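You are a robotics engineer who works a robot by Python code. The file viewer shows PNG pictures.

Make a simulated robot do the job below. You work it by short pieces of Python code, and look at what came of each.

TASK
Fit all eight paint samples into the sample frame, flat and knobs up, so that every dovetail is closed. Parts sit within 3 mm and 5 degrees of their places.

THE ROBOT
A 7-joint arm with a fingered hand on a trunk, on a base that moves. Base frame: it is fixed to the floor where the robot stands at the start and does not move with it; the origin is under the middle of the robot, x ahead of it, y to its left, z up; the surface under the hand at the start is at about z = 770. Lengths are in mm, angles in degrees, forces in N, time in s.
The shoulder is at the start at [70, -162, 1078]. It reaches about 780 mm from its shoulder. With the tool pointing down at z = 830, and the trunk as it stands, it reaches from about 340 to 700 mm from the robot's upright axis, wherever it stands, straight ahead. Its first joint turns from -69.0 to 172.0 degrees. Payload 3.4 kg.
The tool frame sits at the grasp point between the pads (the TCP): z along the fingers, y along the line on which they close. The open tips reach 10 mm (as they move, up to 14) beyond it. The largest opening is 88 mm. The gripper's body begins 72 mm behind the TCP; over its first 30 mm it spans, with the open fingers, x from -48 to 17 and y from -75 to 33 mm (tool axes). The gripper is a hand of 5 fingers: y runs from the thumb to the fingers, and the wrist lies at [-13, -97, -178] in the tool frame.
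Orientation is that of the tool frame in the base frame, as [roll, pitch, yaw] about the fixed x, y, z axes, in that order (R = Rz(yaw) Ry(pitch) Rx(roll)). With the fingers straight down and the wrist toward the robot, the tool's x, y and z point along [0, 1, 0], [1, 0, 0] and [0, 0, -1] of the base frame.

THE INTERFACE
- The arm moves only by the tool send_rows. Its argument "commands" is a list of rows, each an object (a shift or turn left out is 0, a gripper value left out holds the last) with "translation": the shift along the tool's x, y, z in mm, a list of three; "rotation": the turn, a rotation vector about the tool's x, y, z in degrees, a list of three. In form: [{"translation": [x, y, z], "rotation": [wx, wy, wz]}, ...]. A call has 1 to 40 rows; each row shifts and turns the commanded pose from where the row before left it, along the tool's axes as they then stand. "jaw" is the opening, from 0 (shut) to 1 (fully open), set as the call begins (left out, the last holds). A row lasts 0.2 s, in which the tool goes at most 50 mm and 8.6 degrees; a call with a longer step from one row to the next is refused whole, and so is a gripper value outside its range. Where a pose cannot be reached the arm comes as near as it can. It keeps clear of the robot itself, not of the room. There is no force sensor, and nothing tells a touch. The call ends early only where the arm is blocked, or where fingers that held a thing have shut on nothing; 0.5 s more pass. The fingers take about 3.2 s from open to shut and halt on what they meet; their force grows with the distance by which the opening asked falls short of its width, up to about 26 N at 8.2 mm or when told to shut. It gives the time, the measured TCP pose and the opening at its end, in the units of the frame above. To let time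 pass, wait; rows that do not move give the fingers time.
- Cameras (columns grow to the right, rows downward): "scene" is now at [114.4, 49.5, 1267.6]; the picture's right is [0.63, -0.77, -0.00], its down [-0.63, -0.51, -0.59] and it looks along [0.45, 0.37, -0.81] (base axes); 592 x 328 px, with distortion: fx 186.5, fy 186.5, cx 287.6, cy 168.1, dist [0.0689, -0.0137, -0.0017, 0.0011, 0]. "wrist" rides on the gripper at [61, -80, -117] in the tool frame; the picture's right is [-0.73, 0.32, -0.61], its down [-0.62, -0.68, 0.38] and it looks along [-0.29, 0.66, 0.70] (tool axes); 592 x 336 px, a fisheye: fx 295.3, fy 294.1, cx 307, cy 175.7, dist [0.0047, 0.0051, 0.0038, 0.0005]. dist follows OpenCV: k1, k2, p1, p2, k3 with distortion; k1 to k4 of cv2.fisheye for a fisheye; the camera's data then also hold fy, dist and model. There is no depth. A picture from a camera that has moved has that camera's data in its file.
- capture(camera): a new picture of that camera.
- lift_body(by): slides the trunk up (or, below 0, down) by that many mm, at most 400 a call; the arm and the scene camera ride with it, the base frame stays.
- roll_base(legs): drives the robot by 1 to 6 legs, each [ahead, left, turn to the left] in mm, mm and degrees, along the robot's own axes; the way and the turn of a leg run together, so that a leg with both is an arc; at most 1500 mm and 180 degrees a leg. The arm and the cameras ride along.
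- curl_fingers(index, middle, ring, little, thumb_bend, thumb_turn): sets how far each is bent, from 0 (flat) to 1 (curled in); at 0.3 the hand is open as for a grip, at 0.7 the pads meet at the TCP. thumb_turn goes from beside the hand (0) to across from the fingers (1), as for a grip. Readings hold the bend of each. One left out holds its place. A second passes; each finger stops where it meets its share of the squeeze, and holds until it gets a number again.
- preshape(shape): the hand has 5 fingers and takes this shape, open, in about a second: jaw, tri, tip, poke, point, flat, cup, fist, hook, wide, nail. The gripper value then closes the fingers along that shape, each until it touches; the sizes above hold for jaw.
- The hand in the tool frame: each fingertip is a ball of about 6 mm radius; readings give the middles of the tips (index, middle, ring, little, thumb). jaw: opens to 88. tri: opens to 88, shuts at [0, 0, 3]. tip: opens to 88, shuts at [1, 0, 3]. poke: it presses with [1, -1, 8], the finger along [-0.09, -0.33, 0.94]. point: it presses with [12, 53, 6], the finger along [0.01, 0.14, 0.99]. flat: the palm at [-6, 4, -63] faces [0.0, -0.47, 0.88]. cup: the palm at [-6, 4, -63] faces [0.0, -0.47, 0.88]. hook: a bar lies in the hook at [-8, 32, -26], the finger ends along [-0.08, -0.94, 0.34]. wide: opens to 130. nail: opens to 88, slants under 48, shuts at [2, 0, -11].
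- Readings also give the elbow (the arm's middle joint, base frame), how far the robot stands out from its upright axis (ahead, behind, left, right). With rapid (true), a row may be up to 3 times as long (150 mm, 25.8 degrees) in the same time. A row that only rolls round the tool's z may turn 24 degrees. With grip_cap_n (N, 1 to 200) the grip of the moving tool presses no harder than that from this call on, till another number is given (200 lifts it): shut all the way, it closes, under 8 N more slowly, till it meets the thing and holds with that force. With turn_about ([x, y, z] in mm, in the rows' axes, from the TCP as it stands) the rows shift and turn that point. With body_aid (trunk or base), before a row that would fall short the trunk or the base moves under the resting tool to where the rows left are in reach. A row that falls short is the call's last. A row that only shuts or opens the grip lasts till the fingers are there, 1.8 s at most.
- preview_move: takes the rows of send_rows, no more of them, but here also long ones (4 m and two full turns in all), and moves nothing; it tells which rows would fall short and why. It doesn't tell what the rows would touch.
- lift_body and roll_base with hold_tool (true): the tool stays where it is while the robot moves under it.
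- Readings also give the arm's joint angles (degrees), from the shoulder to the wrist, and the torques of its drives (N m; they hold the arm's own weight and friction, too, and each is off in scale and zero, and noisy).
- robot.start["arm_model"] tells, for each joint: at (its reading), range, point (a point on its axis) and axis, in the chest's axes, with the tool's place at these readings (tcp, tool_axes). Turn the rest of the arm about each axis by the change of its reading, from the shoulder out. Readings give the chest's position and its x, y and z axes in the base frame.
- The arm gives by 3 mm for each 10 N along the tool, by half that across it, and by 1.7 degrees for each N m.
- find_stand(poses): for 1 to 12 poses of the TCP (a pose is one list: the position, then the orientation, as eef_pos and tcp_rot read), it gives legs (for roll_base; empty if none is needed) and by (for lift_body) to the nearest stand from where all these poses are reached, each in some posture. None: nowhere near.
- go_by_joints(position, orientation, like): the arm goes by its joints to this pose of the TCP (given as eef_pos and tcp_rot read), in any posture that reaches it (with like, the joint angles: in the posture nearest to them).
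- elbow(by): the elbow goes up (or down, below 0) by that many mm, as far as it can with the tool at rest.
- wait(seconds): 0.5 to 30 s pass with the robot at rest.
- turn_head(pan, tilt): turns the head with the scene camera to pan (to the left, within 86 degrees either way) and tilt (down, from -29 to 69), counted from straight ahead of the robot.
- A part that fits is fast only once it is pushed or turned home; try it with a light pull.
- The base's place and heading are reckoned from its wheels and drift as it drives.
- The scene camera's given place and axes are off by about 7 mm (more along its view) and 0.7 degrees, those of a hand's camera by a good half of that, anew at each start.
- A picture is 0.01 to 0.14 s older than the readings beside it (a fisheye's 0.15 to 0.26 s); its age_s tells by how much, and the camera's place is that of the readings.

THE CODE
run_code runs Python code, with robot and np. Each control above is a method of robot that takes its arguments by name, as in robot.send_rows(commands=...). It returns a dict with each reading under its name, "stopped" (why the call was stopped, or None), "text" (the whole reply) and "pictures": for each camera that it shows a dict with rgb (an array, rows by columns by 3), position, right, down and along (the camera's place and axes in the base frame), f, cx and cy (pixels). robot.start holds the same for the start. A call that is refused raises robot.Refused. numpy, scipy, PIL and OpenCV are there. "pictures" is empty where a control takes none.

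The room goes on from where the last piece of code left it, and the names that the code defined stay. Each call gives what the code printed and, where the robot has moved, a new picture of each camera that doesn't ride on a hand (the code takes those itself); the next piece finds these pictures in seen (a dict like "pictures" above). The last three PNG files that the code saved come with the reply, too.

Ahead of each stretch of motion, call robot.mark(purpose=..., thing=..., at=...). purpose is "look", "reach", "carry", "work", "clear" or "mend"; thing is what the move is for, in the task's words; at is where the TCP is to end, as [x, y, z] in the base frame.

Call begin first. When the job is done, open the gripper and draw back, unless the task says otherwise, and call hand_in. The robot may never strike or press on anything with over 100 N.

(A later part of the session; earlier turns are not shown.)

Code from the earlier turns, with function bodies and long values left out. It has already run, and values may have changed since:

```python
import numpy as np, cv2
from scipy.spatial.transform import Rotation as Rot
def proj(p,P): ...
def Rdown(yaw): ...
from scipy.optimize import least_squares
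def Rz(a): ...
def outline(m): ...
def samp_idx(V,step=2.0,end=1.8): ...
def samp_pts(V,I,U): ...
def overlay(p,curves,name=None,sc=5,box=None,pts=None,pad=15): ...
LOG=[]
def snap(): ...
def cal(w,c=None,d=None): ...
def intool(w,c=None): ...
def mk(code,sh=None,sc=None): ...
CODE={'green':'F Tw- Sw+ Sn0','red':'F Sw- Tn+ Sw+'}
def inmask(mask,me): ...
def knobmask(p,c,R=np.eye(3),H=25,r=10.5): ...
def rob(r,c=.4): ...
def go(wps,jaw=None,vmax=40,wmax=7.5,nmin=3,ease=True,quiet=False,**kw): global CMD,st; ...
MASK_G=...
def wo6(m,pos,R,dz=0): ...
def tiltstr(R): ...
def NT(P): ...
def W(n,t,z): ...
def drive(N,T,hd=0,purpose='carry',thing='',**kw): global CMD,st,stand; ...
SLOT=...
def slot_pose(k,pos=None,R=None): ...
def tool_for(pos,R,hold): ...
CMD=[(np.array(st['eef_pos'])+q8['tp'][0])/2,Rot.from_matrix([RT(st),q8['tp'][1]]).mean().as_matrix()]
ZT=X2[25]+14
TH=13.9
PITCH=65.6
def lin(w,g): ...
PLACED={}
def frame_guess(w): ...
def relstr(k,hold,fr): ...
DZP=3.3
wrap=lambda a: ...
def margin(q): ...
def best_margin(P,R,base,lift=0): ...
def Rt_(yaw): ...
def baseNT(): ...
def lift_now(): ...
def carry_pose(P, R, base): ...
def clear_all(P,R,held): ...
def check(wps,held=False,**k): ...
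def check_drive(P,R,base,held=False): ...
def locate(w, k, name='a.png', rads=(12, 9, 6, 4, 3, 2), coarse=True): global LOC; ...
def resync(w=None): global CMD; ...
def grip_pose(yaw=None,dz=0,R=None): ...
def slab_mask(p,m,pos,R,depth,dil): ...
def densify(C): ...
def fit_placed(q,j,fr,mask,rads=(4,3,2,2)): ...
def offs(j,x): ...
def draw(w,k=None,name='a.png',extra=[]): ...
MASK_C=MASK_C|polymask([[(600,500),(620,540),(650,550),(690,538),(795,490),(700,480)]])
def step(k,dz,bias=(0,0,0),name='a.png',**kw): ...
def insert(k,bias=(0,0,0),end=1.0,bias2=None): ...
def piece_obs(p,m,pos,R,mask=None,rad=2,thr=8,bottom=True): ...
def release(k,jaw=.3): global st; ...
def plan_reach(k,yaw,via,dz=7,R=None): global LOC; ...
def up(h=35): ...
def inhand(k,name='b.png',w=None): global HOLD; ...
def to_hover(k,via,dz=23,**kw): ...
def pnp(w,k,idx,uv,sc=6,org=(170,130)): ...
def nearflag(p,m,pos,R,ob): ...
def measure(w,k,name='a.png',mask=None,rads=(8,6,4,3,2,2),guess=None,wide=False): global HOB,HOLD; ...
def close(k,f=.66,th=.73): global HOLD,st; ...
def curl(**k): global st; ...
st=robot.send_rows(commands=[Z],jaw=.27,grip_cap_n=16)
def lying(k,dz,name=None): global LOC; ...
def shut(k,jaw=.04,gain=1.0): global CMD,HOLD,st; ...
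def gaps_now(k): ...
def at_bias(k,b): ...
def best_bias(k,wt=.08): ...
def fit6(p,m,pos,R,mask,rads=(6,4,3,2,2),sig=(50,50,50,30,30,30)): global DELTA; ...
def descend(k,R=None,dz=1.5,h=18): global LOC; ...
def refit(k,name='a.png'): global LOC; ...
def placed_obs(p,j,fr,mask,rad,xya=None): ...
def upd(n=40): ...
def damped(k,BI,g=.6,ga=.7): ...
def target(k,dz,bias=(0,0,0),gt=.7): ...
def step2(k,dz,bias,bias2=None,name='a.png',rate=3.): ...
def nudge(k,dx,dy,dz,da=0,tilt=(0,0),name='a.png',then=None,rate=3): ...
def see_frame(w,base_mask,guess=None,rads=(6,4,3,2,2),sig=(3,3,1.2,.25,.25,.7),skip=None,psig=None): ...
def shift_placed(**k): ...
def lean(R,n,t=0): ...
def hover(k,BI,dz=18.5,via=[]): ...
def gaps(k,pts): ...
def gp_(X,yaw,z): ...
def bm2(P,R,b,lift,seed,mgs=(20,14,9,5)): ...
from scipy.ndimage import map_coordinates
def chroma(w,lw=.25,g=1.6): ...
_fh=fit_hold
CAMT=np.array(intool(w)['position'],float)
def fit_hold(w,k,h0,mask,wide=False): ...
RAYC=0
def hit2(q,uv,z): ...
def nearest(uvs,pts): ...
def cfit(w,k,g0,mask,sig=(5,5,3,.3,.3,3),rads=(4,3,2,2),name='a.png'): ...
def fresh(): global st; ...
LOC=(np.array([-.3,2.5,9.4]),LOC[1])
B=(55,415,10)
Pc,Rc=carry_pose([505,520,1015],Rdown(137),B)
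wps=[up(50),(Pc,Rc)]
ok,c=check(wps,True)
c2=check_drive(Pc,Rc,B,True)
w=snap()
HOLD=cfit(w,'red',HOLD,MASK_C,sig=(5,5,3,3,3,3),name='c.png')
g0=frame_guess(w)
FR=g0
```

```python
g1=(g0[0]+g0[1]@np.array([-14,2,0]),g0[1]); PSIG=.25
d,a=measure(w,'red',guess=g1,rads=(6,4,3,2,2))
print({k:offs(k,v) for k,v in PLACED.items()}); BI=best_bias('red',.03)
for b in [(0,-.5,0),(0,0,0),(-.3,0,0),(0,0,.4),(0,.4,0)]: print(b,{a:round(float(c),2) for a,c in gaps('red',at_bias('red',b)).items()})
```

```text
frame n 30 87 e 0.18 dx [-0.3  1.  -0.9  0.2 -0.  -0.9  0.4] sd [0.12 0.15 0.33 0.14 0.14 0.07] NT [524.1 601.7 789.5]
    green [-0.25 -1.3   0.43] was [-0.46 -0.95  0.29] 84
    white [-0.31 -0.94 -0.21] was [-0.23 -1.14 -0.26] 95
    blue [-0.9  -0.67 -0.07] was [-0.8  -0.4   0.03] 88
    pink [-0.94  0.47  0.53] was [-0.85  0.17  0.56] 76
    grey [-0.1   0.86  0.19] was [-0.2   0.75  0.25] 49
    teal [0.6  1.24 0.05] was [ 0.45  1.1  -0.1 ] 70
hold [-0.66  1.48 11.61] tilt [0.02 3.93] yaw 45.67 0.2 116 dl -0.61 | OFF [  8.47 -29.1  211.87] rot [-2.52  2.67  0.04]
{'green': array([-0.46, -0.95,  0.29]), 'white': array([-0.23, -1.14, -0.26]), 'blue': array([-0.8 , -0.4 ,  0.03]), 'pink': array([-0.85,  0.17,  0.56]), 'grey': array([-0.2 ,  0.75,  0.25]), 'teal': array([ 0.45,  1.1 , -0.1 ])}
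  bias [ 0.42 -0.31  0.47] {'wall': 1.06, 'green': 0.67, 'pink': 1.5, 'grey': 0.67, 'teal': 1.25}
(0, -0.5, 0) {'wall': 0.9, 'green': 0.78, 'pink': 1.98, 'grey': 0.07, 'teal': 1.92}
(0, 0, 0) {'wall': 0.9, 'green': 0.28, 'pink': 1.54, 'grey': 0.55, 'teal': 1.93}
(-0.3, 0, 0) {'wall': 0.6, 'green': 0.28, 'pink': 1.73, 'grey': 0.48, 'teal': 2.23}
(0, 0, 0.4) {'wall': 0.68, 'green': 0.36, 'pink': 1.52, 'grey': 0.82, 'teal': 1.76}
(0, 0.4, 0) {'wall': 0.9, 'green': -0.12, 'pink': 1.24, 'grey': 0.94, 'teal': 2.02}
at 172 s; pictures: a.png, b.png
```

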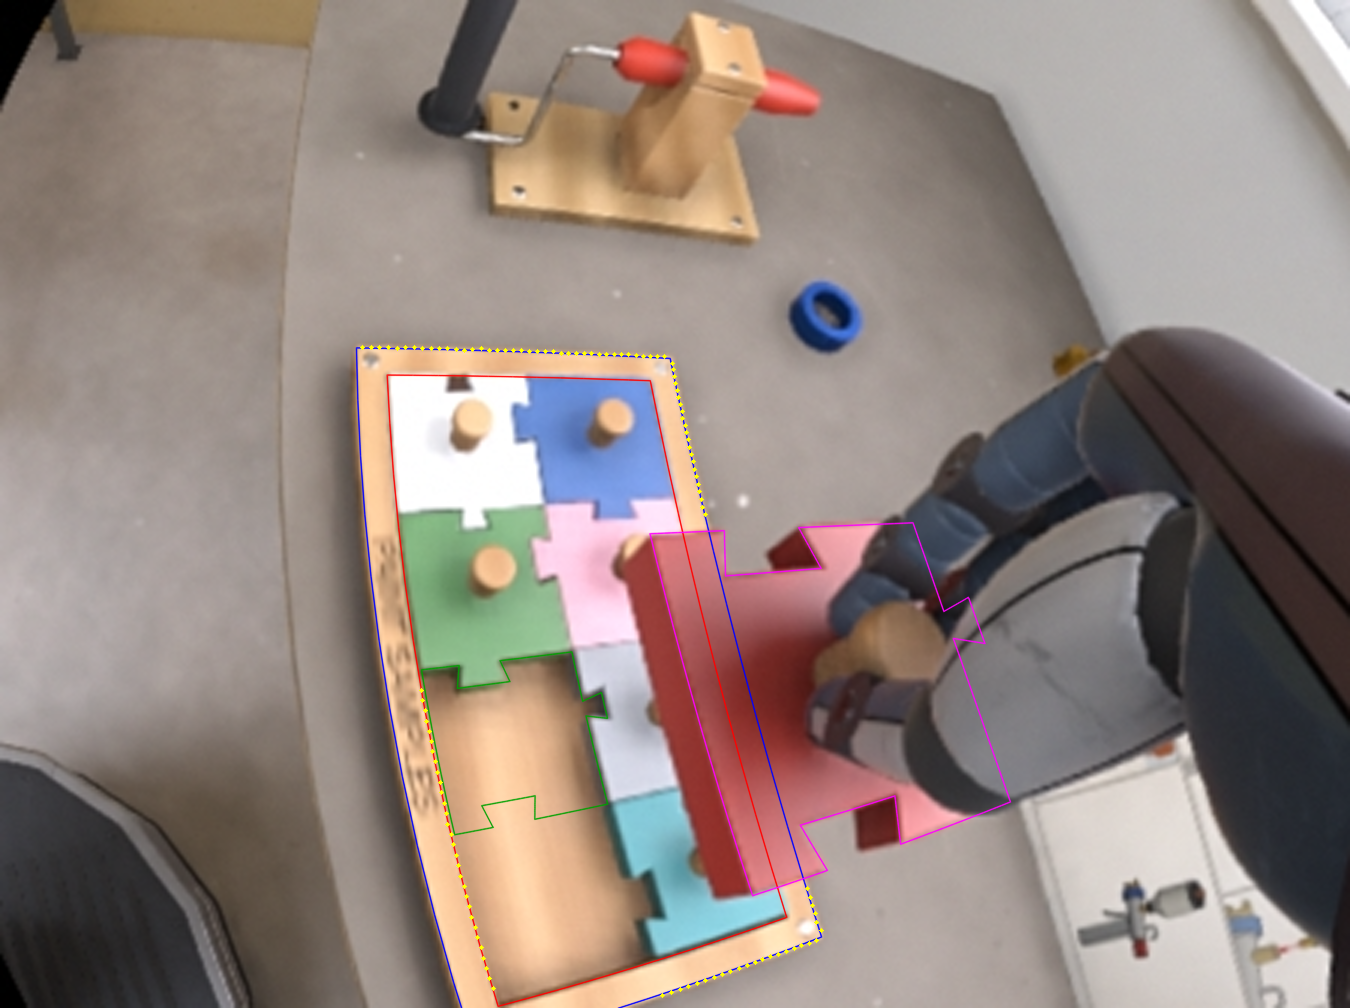

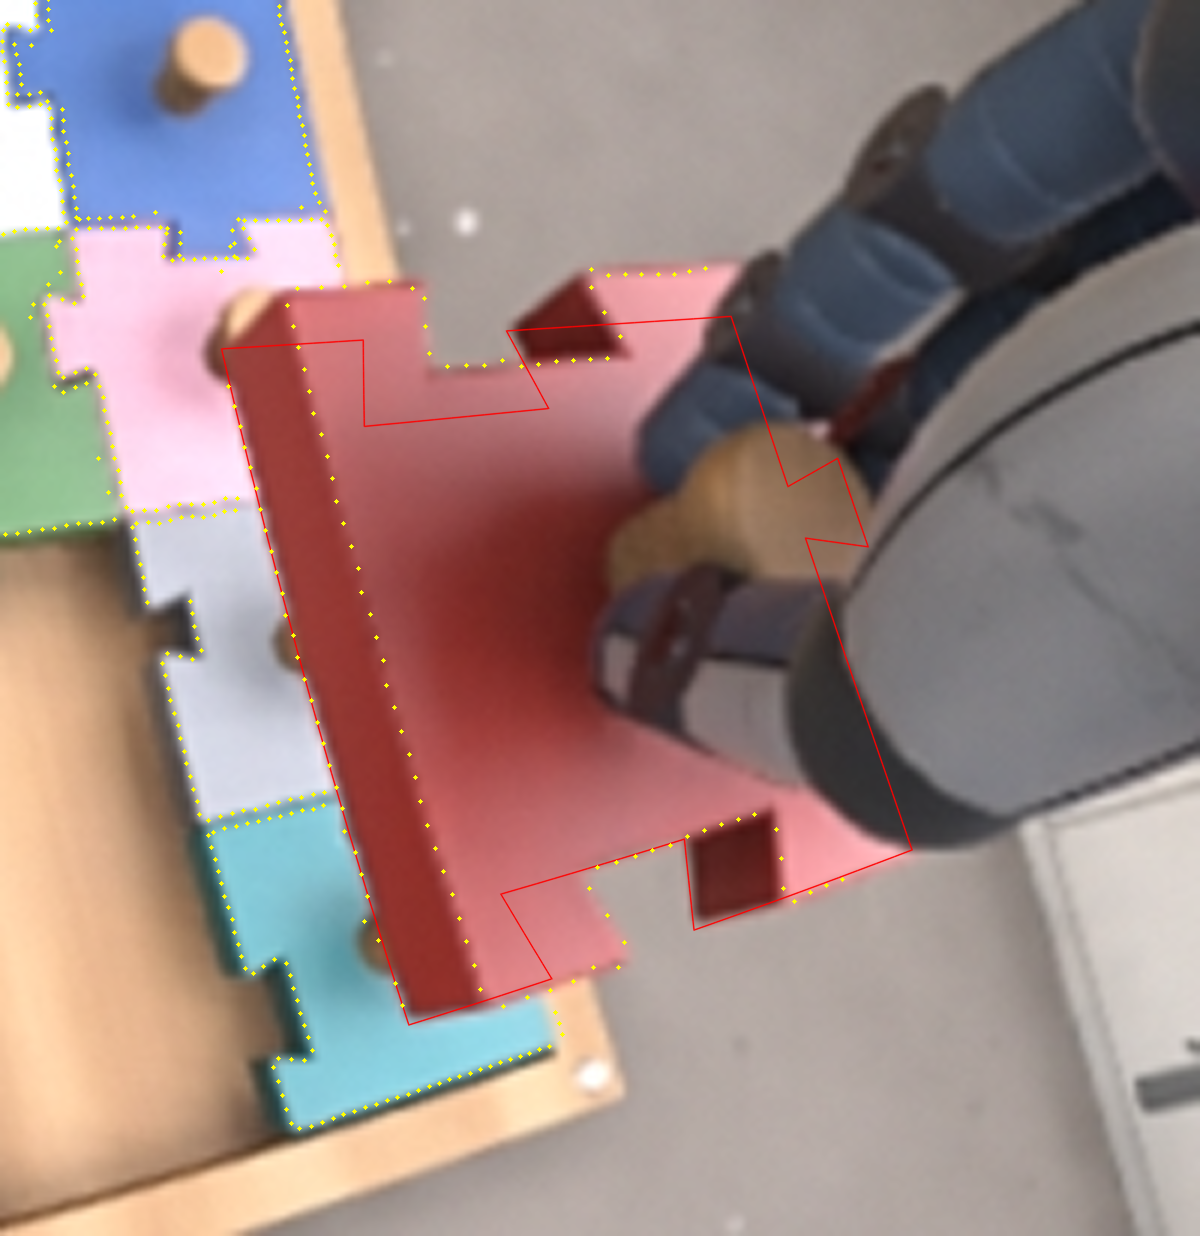

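```python
PLACED['green']=(SLOT['green'][0]*PITCH-.38,SLOT['green'][1]*PITCH-1.05,180.33); PLACED['grey']=(SLOT['grey'][0]*PITCH-.15,SLOT['grey'][1]*PITCH+.8,.22); PLACED['teal']=(SLOT['teal'][0]*PITCH+.55,SLOT['teal'][1]*PITCH+1.2,-90)
def settle_measure(k,P0,R0_,rads=(5,4,3,2,2),wide=True):
    g=(CMD[1].T@(P0+R0_@FR[0]-CMD[0]),CMD[1].T@R0_@FR[1]); w=fresh(); g2=frame_guess(w); g=((g[0]*2+g2[0])/3,Rot.from_matrix([g[1],g2[1]]).mean().as_matrix())
    r=measure(w,k,'a.png',rads=rads,guess=g,wide=wide); gaps_now(k); print('  ',st['t'],st['bend'],st['joint torques'],np.round(np.array(st['eef_pos'])-CMD[0],1))
    c=fit6(intool(chroma(lin(w,1.3),.2,2)),mk(CODE[k]),*HOLD,MASK_C,(3,2,2),sig=(5,5,3,3,3,3)); print('   chroma',c[0].round(2),tiltstr(c[1]),round(DELTA,2),[x.round(2) for x in relstr(k,c[:2],FR)])
    return r
def mv(k,wps,rads=(5,4,3,2,2),**kw):
    P0,R0_=CMD[0].copy(),CMD[1].copy(); go(wps,**kw); return settle_measure(k,P0,R0_,rads)
def nudge2(k,dx,dy,dz,da=0,tilt=(0,0),then=None,rate=3):
    Rf=CMD[1]@FR[1]; c=CMD[0]+CMD[1]@HOLD[0]
    Rn=Rot.from_rotvec(Rf@np.r_[tilt,da],degrees=True).as_matrix()@CMD[1]; P=c+Rf@[dx,dy,dz]-Rn@HOLD[0]
    return mv(k,[(P,Rn,1)]+([(P+Rf@np.array(then),Rn,1)] if then else []),vmax=rate,nmin=2,ease=False,quiet=True)
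BI=best_bias('red',.03)
a1=target('red',50,BI,1); b1=target('red',19,BI,1); print(check([a1,b1+(1.6,)],True))
d,a=mv('red',[a1,b1+(1.6,)],rads=(8,6,4,3,2,2),vmax=38)
```

```text
bias [ 0.5  -0.34  0.52] {'wall': 1.11, 'green': 0.6, 'pink': 1.48, 'grey': 0.6, 'teal': 1.18}
clear 161yr 145yr 135yr 134yr 131yr 130yr 130yr 130yr
every row is in reach
(True, np.float64(130.10441085333755))
{'stopped': None, 't': 173.6, 'eef_pos': [333.9, 671.8, 822.6], 'tcp_rot': [176.4, 0.1, 152.7], 'finger_gap': 6.7, 'joint angles': [101.1, 20.4, -121.2, 116.3, -140.5, 46.8, -94.5], 'robot x, y, heading': [-56.9, 426.9, 25.2], 'chest position': [-55.4, 423.3, 1078.8]}
  read-cmd [-1.   1.8 -0.4] [-0.07 -0.03 -0.2 ]
 frame n 19 128 e 0.12 dx [-0.2  1.4 -0.1 -0.   0.1 -0.1 -0.2] sd [0.11 0.2  0.2  0.08 0.06 0.05] NT [524.4 603.  788.4]
    green [-0.59 -1.36  0.54] was [-0.38 -1.05  0.33] 62
    white [-0.46 -1.14 -0.32] was [-0.23 -1.14 -0.26] 102
    blue [-0.41 -0.47  0.01] was [-0.8  -0.4   0.03] 33
    pink [-0.83  0.24  0.57] was [-0.85  0.17  0.56] 51
    teal [ 0.59  1.24 -0.06] was [0.55 1.2  0.  ] 39
hold [-0.04  2.06 12.29] tilt [-0.39  3.9 ] yaw 42.91 0.21 95 dl -0.64 | OFF [-1.15  0.08 18.16] rot [ 0.08  0.26 -2.38]
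  gaps {'wall': -1.62, 'green': -0.64, 'pink': 2.64, 'grey': -1.36, 'teal': 4.49} bottom z over neighbours 4.1..4.4
   174.1 [0.66, 0.68, 0.71, 0.71, 0.67, 1.0] [12.51, 0.55, 4.66, -1.08, -0.31, 0.0, -0.07] [-1.2  1.8 -0.2]
   chroma [ 0.05  1.45 11.4 ] tilt [-1.79  2.53] yaw 44.11 -0.32 [array([-1.69, -0.32, 19.  ]), array([ 2.05,  0.29, -1.18])]
at 174 s; pictures: scene, a.png, b.png
```

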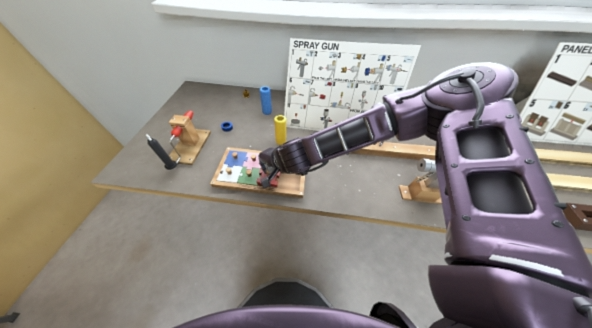

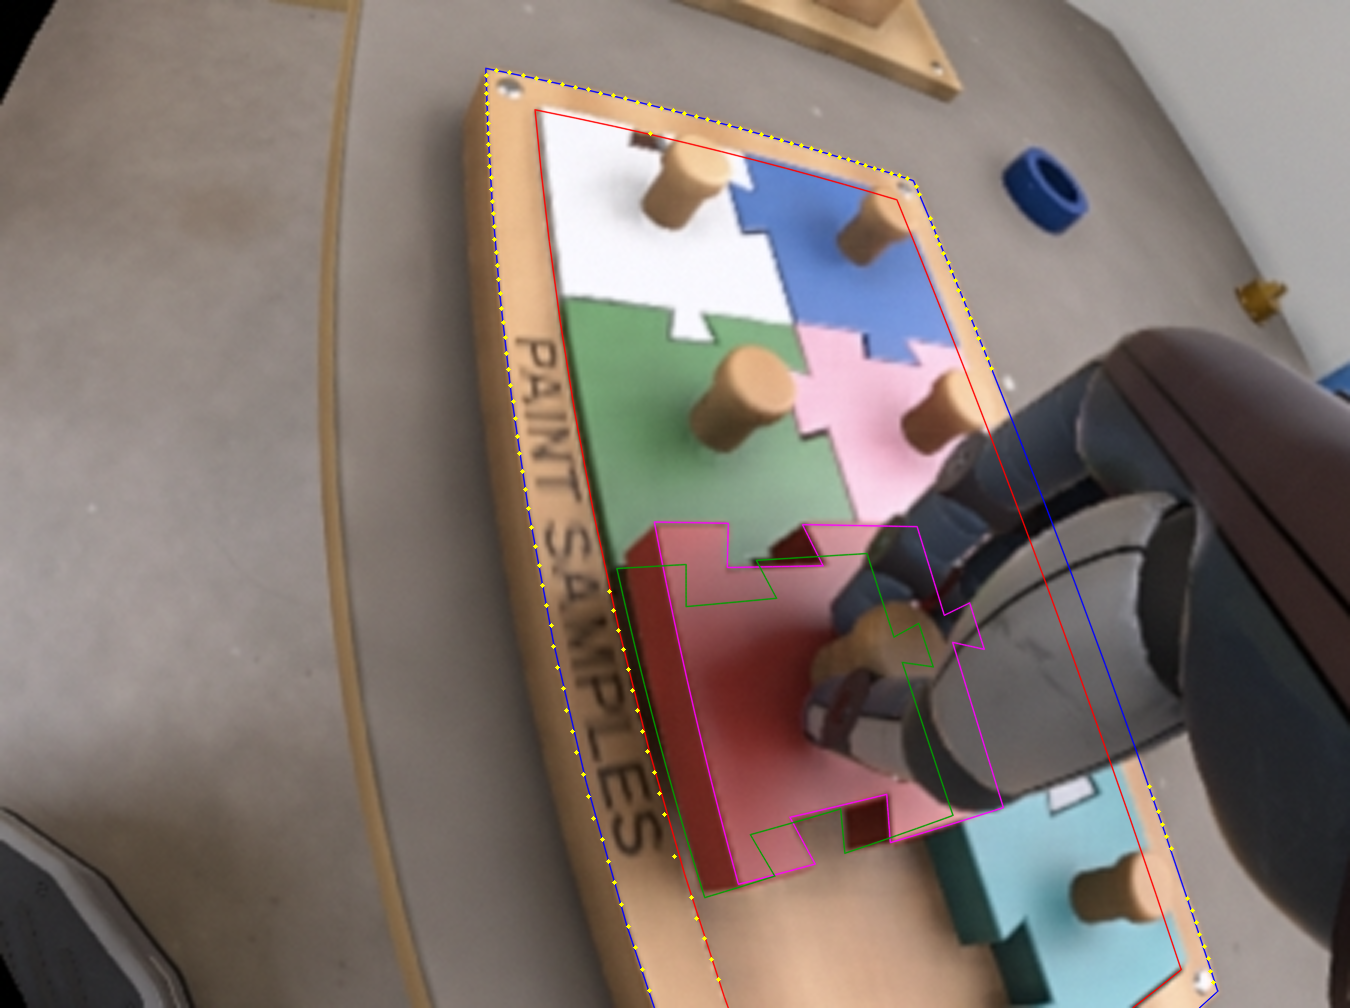

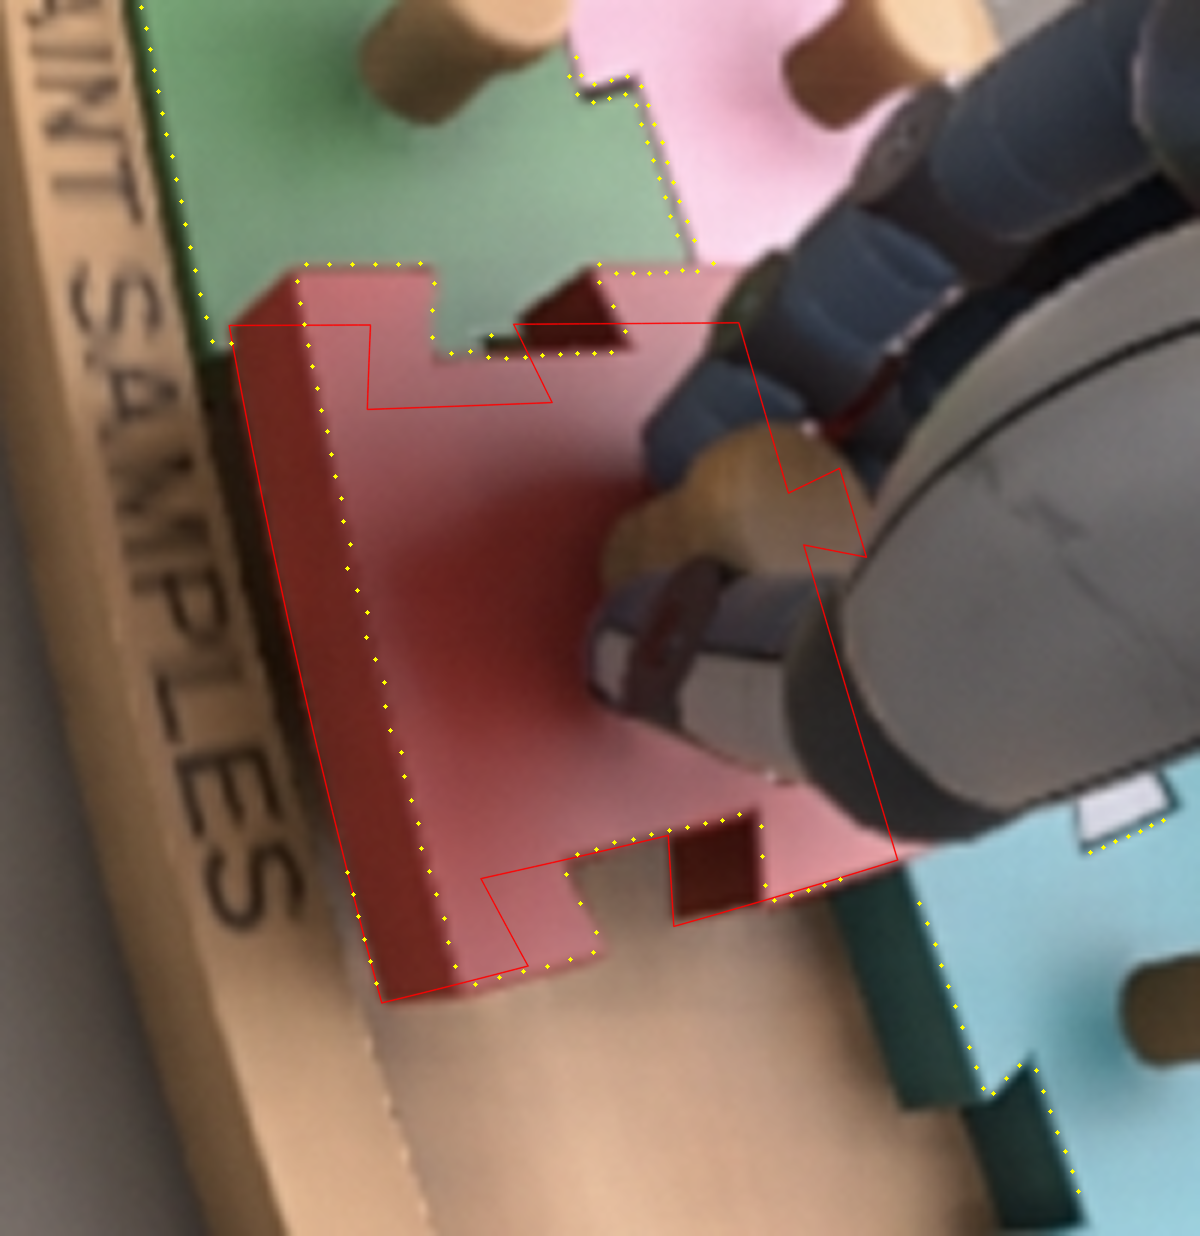

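```python
w=LOG[-1]; m=mk(CODE['red']); print(outline(m).round(1))
q=intool(w)
def half_obs(w,k,pos,R,mask,gam=2.0,hw=3.0,step=1.0):
    # edges by area balance between the colours inside and outside
    q=intool(w); m=mk(CODE[k]); V=outline(m); I,U=samp_idx(V,step); P,T,N=samp_pts(V,I,U); Pw=P@R.T+pos
    Ls=np.linalg.norm(np.roll(V,-1,0)-V,axis=1)[I]; dc=np.min(np.linalg.norm(P[:,None,:2]-V[None],axis=2),axis=1)
    uv=proj(q,Pw); t=proj(q,Pw+.3*T@R.T)-uv; t/=np.linalg.norm(t,axis=1)[:,None]; n=np.c_[t[:,1],-t[:,0]]; n*=np.sign(((proj(q,Pw+.3*N@R.T)-uv)*n).sum(1))[:,None]
    wid=((proj(q,Pw-TH*R[:,2])-uv)*n).sum(1); im=(w['rgb']/255.)**gam; ds=np.arange(-hw-1,hw+1.01,.25)
    g=uv[:,None]+ds[None,:,None]*n[:,None]; pr=np.stack([map_coordinates(im[...,c],[g[...,1],g[...,0]],order=1,mode='nearest') for c in range(3)],-1)
    ci=pr[:,ds<=-hw].mean(1); co=pr[:,ds>=hw].mean(1); dcol=ci-co; f=((pr-co[:,None])*dcol[:,None]).sum(2)/(dcol**2).sum(1)[:,None]
    sel=np.abs(ds)<=hw; off=np.trapezoid(f[:,sel],ds[sel],axis=1)-hw
    con=np.linalg.norm(dcol,axis=1)/np.linalg.norm(ci+co,axis=1)*2
    ok=(dc>2.3)&~inmask(mask|knobmask(q,pos,R,22,9.5),uv)&(con>.2)&((wid<.8)|(wid>5))
    return I[ok],P[ok],(uv+off[:,None]*n)[ok],n[ok],wid[ok]>5,off[ok],T[ok]
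def half_fit(w,k,h0,mask,gam=2.0,hw=3.,dsig=.4,show=True):
    q=intool(w); x=np.zeros(7); un=lambda x:(h0[0]+x[:3],Rot.from_rotvec(x[3:6],degrees=True).as_matrix()@h0[1])
    for it in range(3):
        I,P,me,n,nf,off,T=half_obs(w,k,*un(x),mask,gam,hw)
        rs=lambda x:((proj(q,P@un(x)[1].T+un(x)[0])-me)*n).sum(1)+nf*x[6]
        o=least_squares(lambda x:np.r_[rob(rs(x),.6)/.6,x[6]/dsig],x); x=o.x
    h=un(x); print('half',gam,hw,h[0].round(2),tiltstr(h[1]),'dl %.2f e %.2f'%(x[6],np.median(np.abs(rs(x)))),[v.round(2) for v in relstr(k,h,FR)])
    if show: print('    ',{int(i):(int((I==i).sum()),round(float(rs(x)[I==i].mean()),2)) for i in np.unique(I)})
    return h,me
for gam in (1,2.2):
    for hw in (2.5,3.5): h,me=half_fit(w,'red',HOLD,MASK_C,gam,hw)
overlay(q,[wo6(m,*h),wo6(m,*h,-TH)],'a.png',10,(195,160,335,310),pts=me)
```

```text
[[ 32.1 -32.1]
 [ 32.1  32.1]
 [ 16.5  32.1]
 [ 19.   23.2]
 [ -3.1  23.2]
 [ -0.7  32.1]
 [-32.1  32.1]
 [-32.1  -4.8]
 [-41.1  -2.4]
 [-41.1 -13.4]
 [-32.1 -11. ]
 [-32.1 -32.1]
 [ -0.7 -32.1]
 [ -3.1 -23.2]
 [ 19.  -23.2]
 [ 16.5 -32.1]]
half 1 2.5 [-0.06  1.83 11.97] tilt [-1.17  2.21] yaw 43.96 dl -0.58 e 0.13 [array([-1.32, -0.1 , 18.46]), array([ 1.83, -0.38, -1.35])]
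     {0: (59, 0.02), 2: (4, 0.24), 3: (17, 0.03), 4: (4, 0.11), 5: (10, 0.01), 11: (9, -0.24), 12: (4, -0.11), 13: (17, 0.46), 14: (4, 0.3), 15: (10, -0.0)}
half 1 3.5 [-0.02  1.77 11.76] tilt [-1.11  2.2 ] yaw 43.92 dl -0.51 e 0.19 [array([-1.4 , -0.12, 18.66]), array([ 1.8 , -0.43, -1.39])]
     {0: (58, -0.0), 2: (4, 0.17), 3: (17, -0.01), 4: (4, 0.11), 5: (10, 0.03), 11: (11, -0.32), 12: (4, -0.16), 13: (17, -0.39), 14: (4, 0.42), 15: (10, 0.06)}
half 2.2 2.5 [-0.22  1.92 12.29] tilt [-1.37  1.71] yaw 44.29 dl -0.79 e 0.17 [array([-1.13, -0.14, 18.14]), array([ 2.33, -0.59, -1.02])]
     {0: (59, -0.01), 1: (10, -0.62), 2: (4, 0.17), 3: (17, 0.25), 4: (4, 0.33), 5: (10, 0.12), 11: (14, -0.06), 12: (4, 0.1), 13: (17, 0.16), 14: (4, 0.41), 15: (10, -0.09)}
half 2.2 3.5 [-0.07  1.69 11.87] tilt [-1.5   1.88] yaw 44.28 dl -0.72 e 0.24 [array([-1.41, -0.21, 18.55]), array([ 2.3 , -0.39, -1.03])]
     {0: (59, -0.06), 1: (10, -0.53), 2: (4, 0.14), 3: (17, 0.25), 4: (4, 0.35), 5: (10, 0.19), 11: (14, 0.07), 12: (4, 0.09), 13: (17, -0.06), 14: (4, 0.49), 15: (10, 0.01)}
at 174 s; pictures: a.png
```

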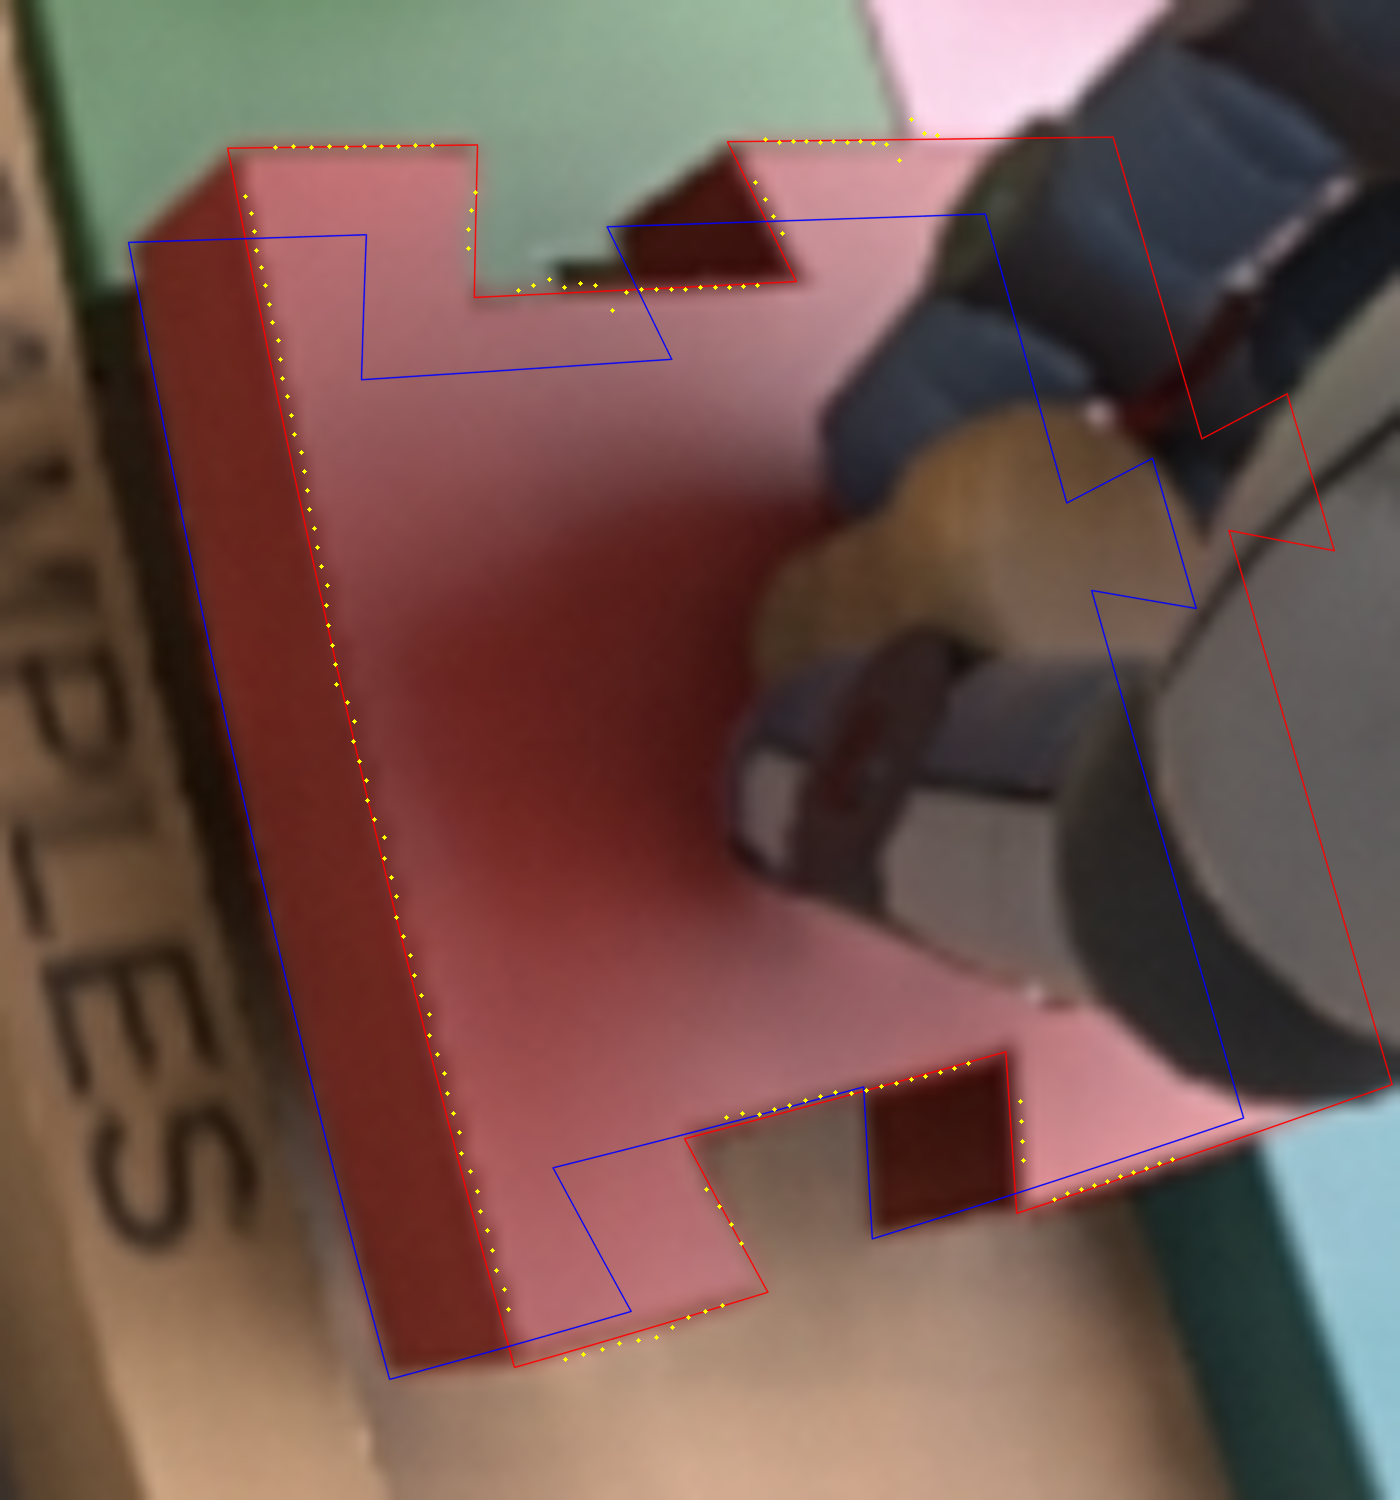

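```python
import io,contextlib
def fit_hold(w,k,h0,mask,wide=False):
    pos,Rp,e,ob=_fh(w,k,h0,mask,wide); hs=[]
    with contextlib.redirect_stdout(io.StringIO()):
        for gam in (1,2.2): hs.append(half_fit(w,k,(pos,Rp),mask,gam,2.5)[0])
    hs.append(fit6(intool(chroma(lin(w,1.3),.2,2)),mk(CODE[k]),*hs[0],mask,(3,2,2),sig=(5,5,3,3,3,3))[:2])
    global HS_; HS_=hs+[(pos,Rp)]; p=np.mean([h[0] for h in hs],0)
    return CAMT+(p-CAMT)*(1+RAYC/127.),Rot.from_matrix([h[1] for h in hs]).mean().as_matrix(),e,ob
def bottom(k,h=None):
    h=h or HOLD; d,a=relstr(k,h,FR); b=d+FR[1].T@h[1]@np.array([0,0,-TH])+[0,0,TH]; return b,a
def settle_measure(k,P0,R0_,rads=(5,4,3,2,2),wide=True):
    g=(CMD[1].T@(P0+R0_@FR[0]-CMD[0]),CMD[1].T@R0_@FR[1]); w=fresh(); g2=frame_guess(w); g=((g[0]*2+g2[0])/3,Rot.from_matrix([g[1],g2[1]]).mean().as_matrix())
    r=measure(w,k,'a.png',rads=rads,guess=g,wide=wide); gaps_now(k); print('  ',st['t'],st['bend'],st['joint torques'],np.round(np.array(st['eef_pos'])-CMD[0],1))
    for h in HS_+[HOLD]: print('    bottom',*[v.round(2) for v in bottom(k,h)])
    return bottom(k)
def target2(k,dz,bias,tilt=(0,0)):
    sp,sR=slot_pose(k,*FR); Rp=FR[1]@Rot.from_rotvec(np.r_[tilt,0],degrees=True).as_matrix()@Rz(SLOT[k][2]+bias[2])
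    sp=sp+FR[1]@np.array([bias[0],bias[1],dz-TH])+Rp@np.array([0,0,TH]); P,R=tool_for(sp,Rp,HOLD); return CMD[0]+CMD[1]@P,CMD[1]@R
SL=dict(vmax=3,nmin=2,ease=False,quiet=True)
RAYC=0; HOLD=fit_hold(w,'red',HOLD,MASK_C)[:2]; print(bottom('red'))
PLACED['green']=(SLOT['green'][0]*PITCH-.5,SLOT['green'][1]*PITCH-1.15,180.45); BOTTOM=False; DPRI=(-.3,.3)
BI=best_bias('red',.03)
b,a=mv('red',[target2('red',17.8,(0,-.6,.2),(-1.5,-.9))+(1,),target2('red',16,(0,-.6,.2),(-1.5,-.9))+(1,)],**SL)
```

```text
(array([-1.31686239,  0.31854445, 18.54048243]), array([ 2.07627638, -0.23318537, -1.18001438]))
  bias [ 0.46 -0.42  0.64] {'wall': 1.0, 'green': 0.58, 'pink': 1.55, 'grey': 0.58, 'teal': 1.16}
 frame n 21 126 e 0.13 dx [-0.1 -0.3  0.5  0.1  0.1  0.1 -0.3] sd [0.11 0.2  0.19 0.08 0.06 0.05] NT [524.4 602.4 788.2]
    green [-0.76 -1.4   0.6 ] was [-0.5  -1.15  0.45] 68
    white [-0.46 -1.13 -0.29] was [-0.23 -1.14 -0.26] 101
    blue [-0.41 -0.52 -0.01] was [-0.8  -0.4   0.03] 34
    pink [-0.84  0.26  0.58] was [-0.85  0.17  0.56] 50
    teal [ 0.54  1.24 -0.07] was [0.55 1.2  0.  ] 40
hold [ 0.06  1.54 11.58] tilt [-1.73  2.37] yaw 44.13 0.22 87 dl -0.44 | OFF [-0.39 -0.16 16.76] rot [-1.49 -0.69  0.33]
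  gaps {'wall': 0.51, 'green': 0.66, 'pink': 2.06, 'grey': 0.14, 'teal': 2.0} bottom z over neighbours 1.6..4.1
   175.5 [0.66, 0.68, 0.71, 0.71, 0.67, 1.0] [12.15, 0.95, 4.68, -1.48, -0.39, -0.07, -0.02] [-1.5  1.4 -1.4]
    bottom [-0.16 -0.51 16.83] [-1.7  -0.87  0.19]
    bottom [-0.01 -0.45 16.49] [-1.25 -0.84  0.51]
    bottom [-0.48 -0.61 16.98] [-1.52 -0.36  0.28]
    bottom [-0.24 -0.39 16.74] [-1.16 -0.46  0.52]
    bottom [-0.22 -0.52 16.77] [-1.49 -0.69  0.33]
at 176 s; pictures: scene, a.png, b.png
```

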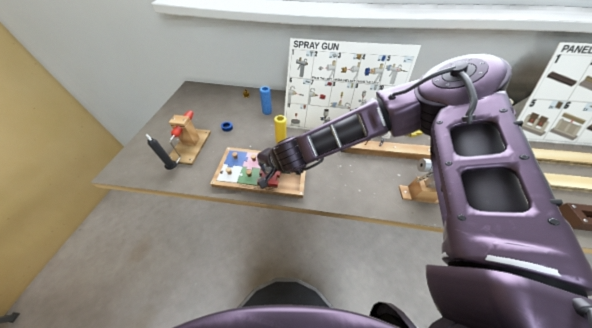

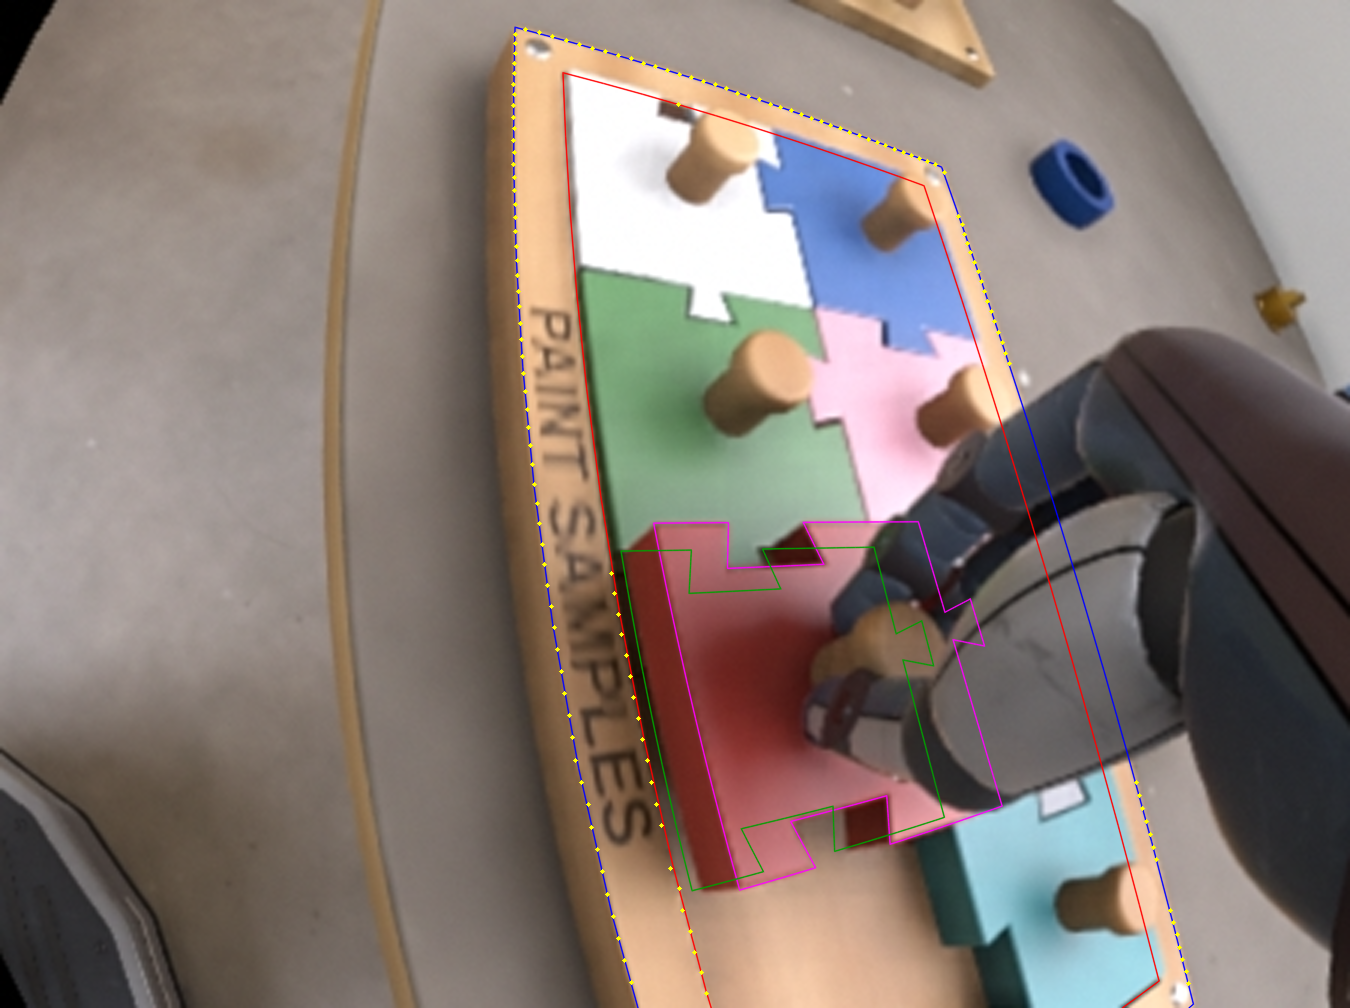

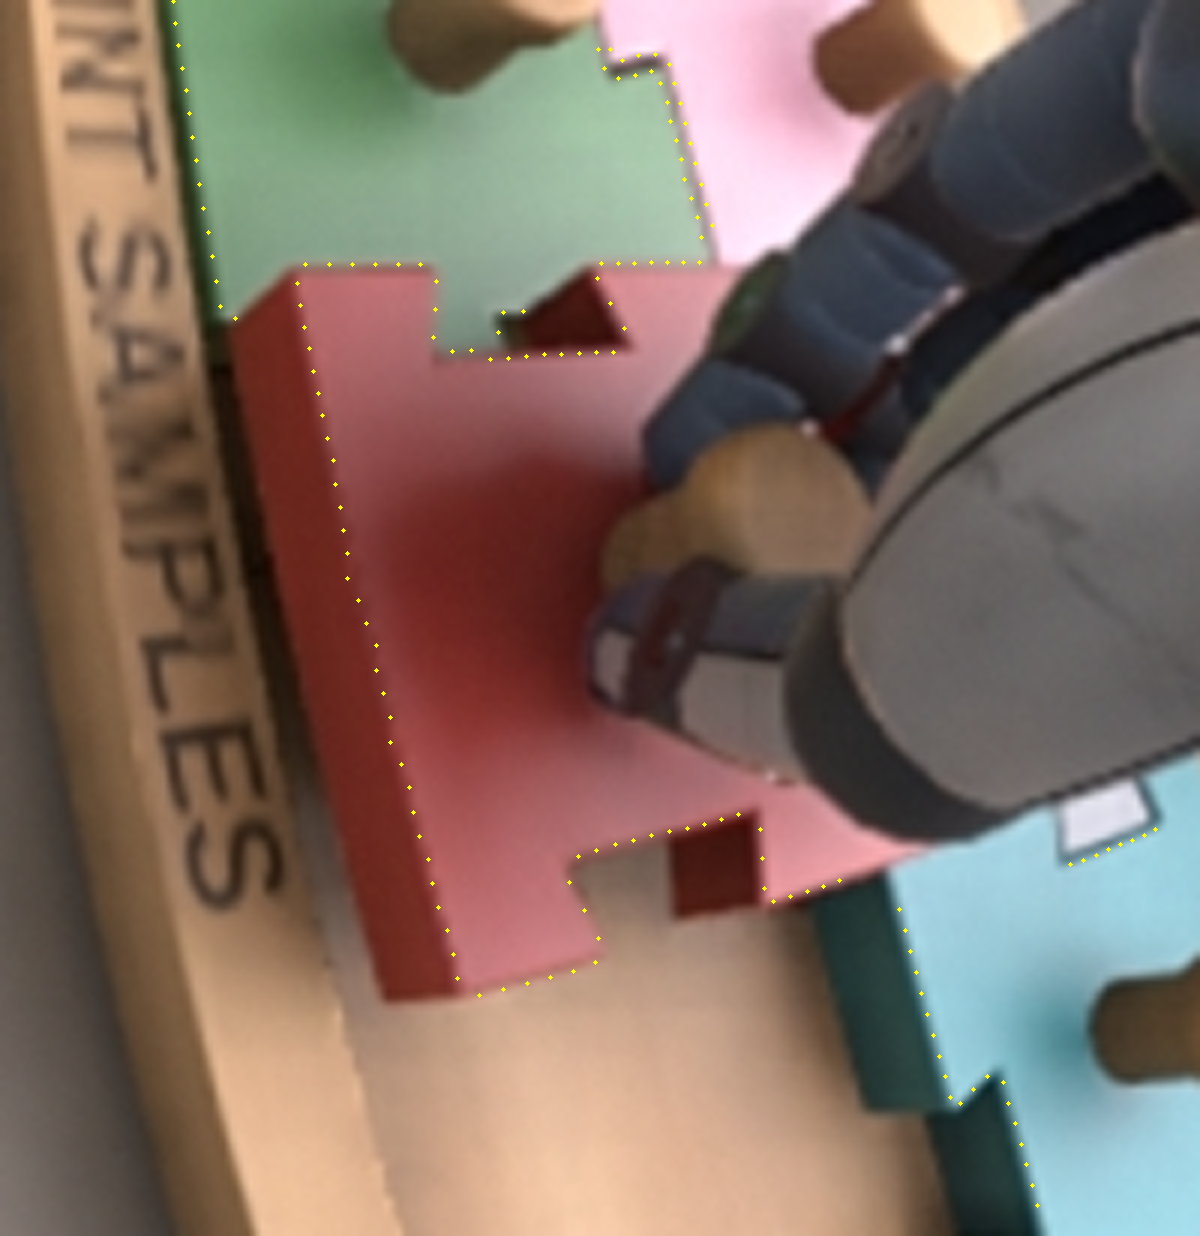

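```python
b,a=nudge2('red',.25,-.1,-1.2,.25,then=(0,0,-2.5))
```

```text
frame n 20 124 e 0.12 dx [-0.3 -0.4 -0.   0.   0.1 -0.1 -0.3] sd [0.11 0.2  0.19 0.08 0.06 0.05] NT [524.5 601.6 788.5]
    green [-0.61 -1.34  0.65] was [-0.5  -1.15  0.45] 62
    white [-0.45 -1.2  -0.25] was [-0.23 -1.14 -0.26] 101
    blue [-0.46 -0.41 -0.04] was [-0.8  -0.4   0.03] 39
    pink [-0.85  0.2   0.62] was [-0.85  0.17  0.56] 51
    teal [ 0.55  1.22 -0.07] was [0.55 1.2  0.  ] 41
hold [ 0.    1.48 11.67] tilt [-1.67  1.98] yaw 44.40 0.22 87 dl -0.41 | OFF [-0.09  0.09 12.93] rot [-1.26 -0.97  0.61]
  gaps {'wall': 0.72, 'green': 0.38, 'pink': 1.57, 'grey': 0.69, 'teal': 1.52} bottom z over neighbours -2.2..0.3
   176.9 [0.66, 0.68, 0.71, 0.71, 0.68, 1.0] [12.15, 0.32, 4.46, -1.27, -0.43, -0.03, -0.03] [-1.2  1.6 -1.1]
    bottom [ 0.19 -0.18 12.97] [-1.44 -1.13  0.49]
    bottom [ 0.28 -0.16 12.74] [-1.02 -0.99  0.8 ]
    bottom [-0.02 -0.29 13.09] [-1.32 -0.8   0.55]
    bottom [ 0.15 -0.05 12.87] [-0.95 -0.79  0.76]
    bottom [ 0.15 -0.21 12.93] [-1.26 -0.97  0.61]
at 177 s; pictures: scene, a.png, b.png
```

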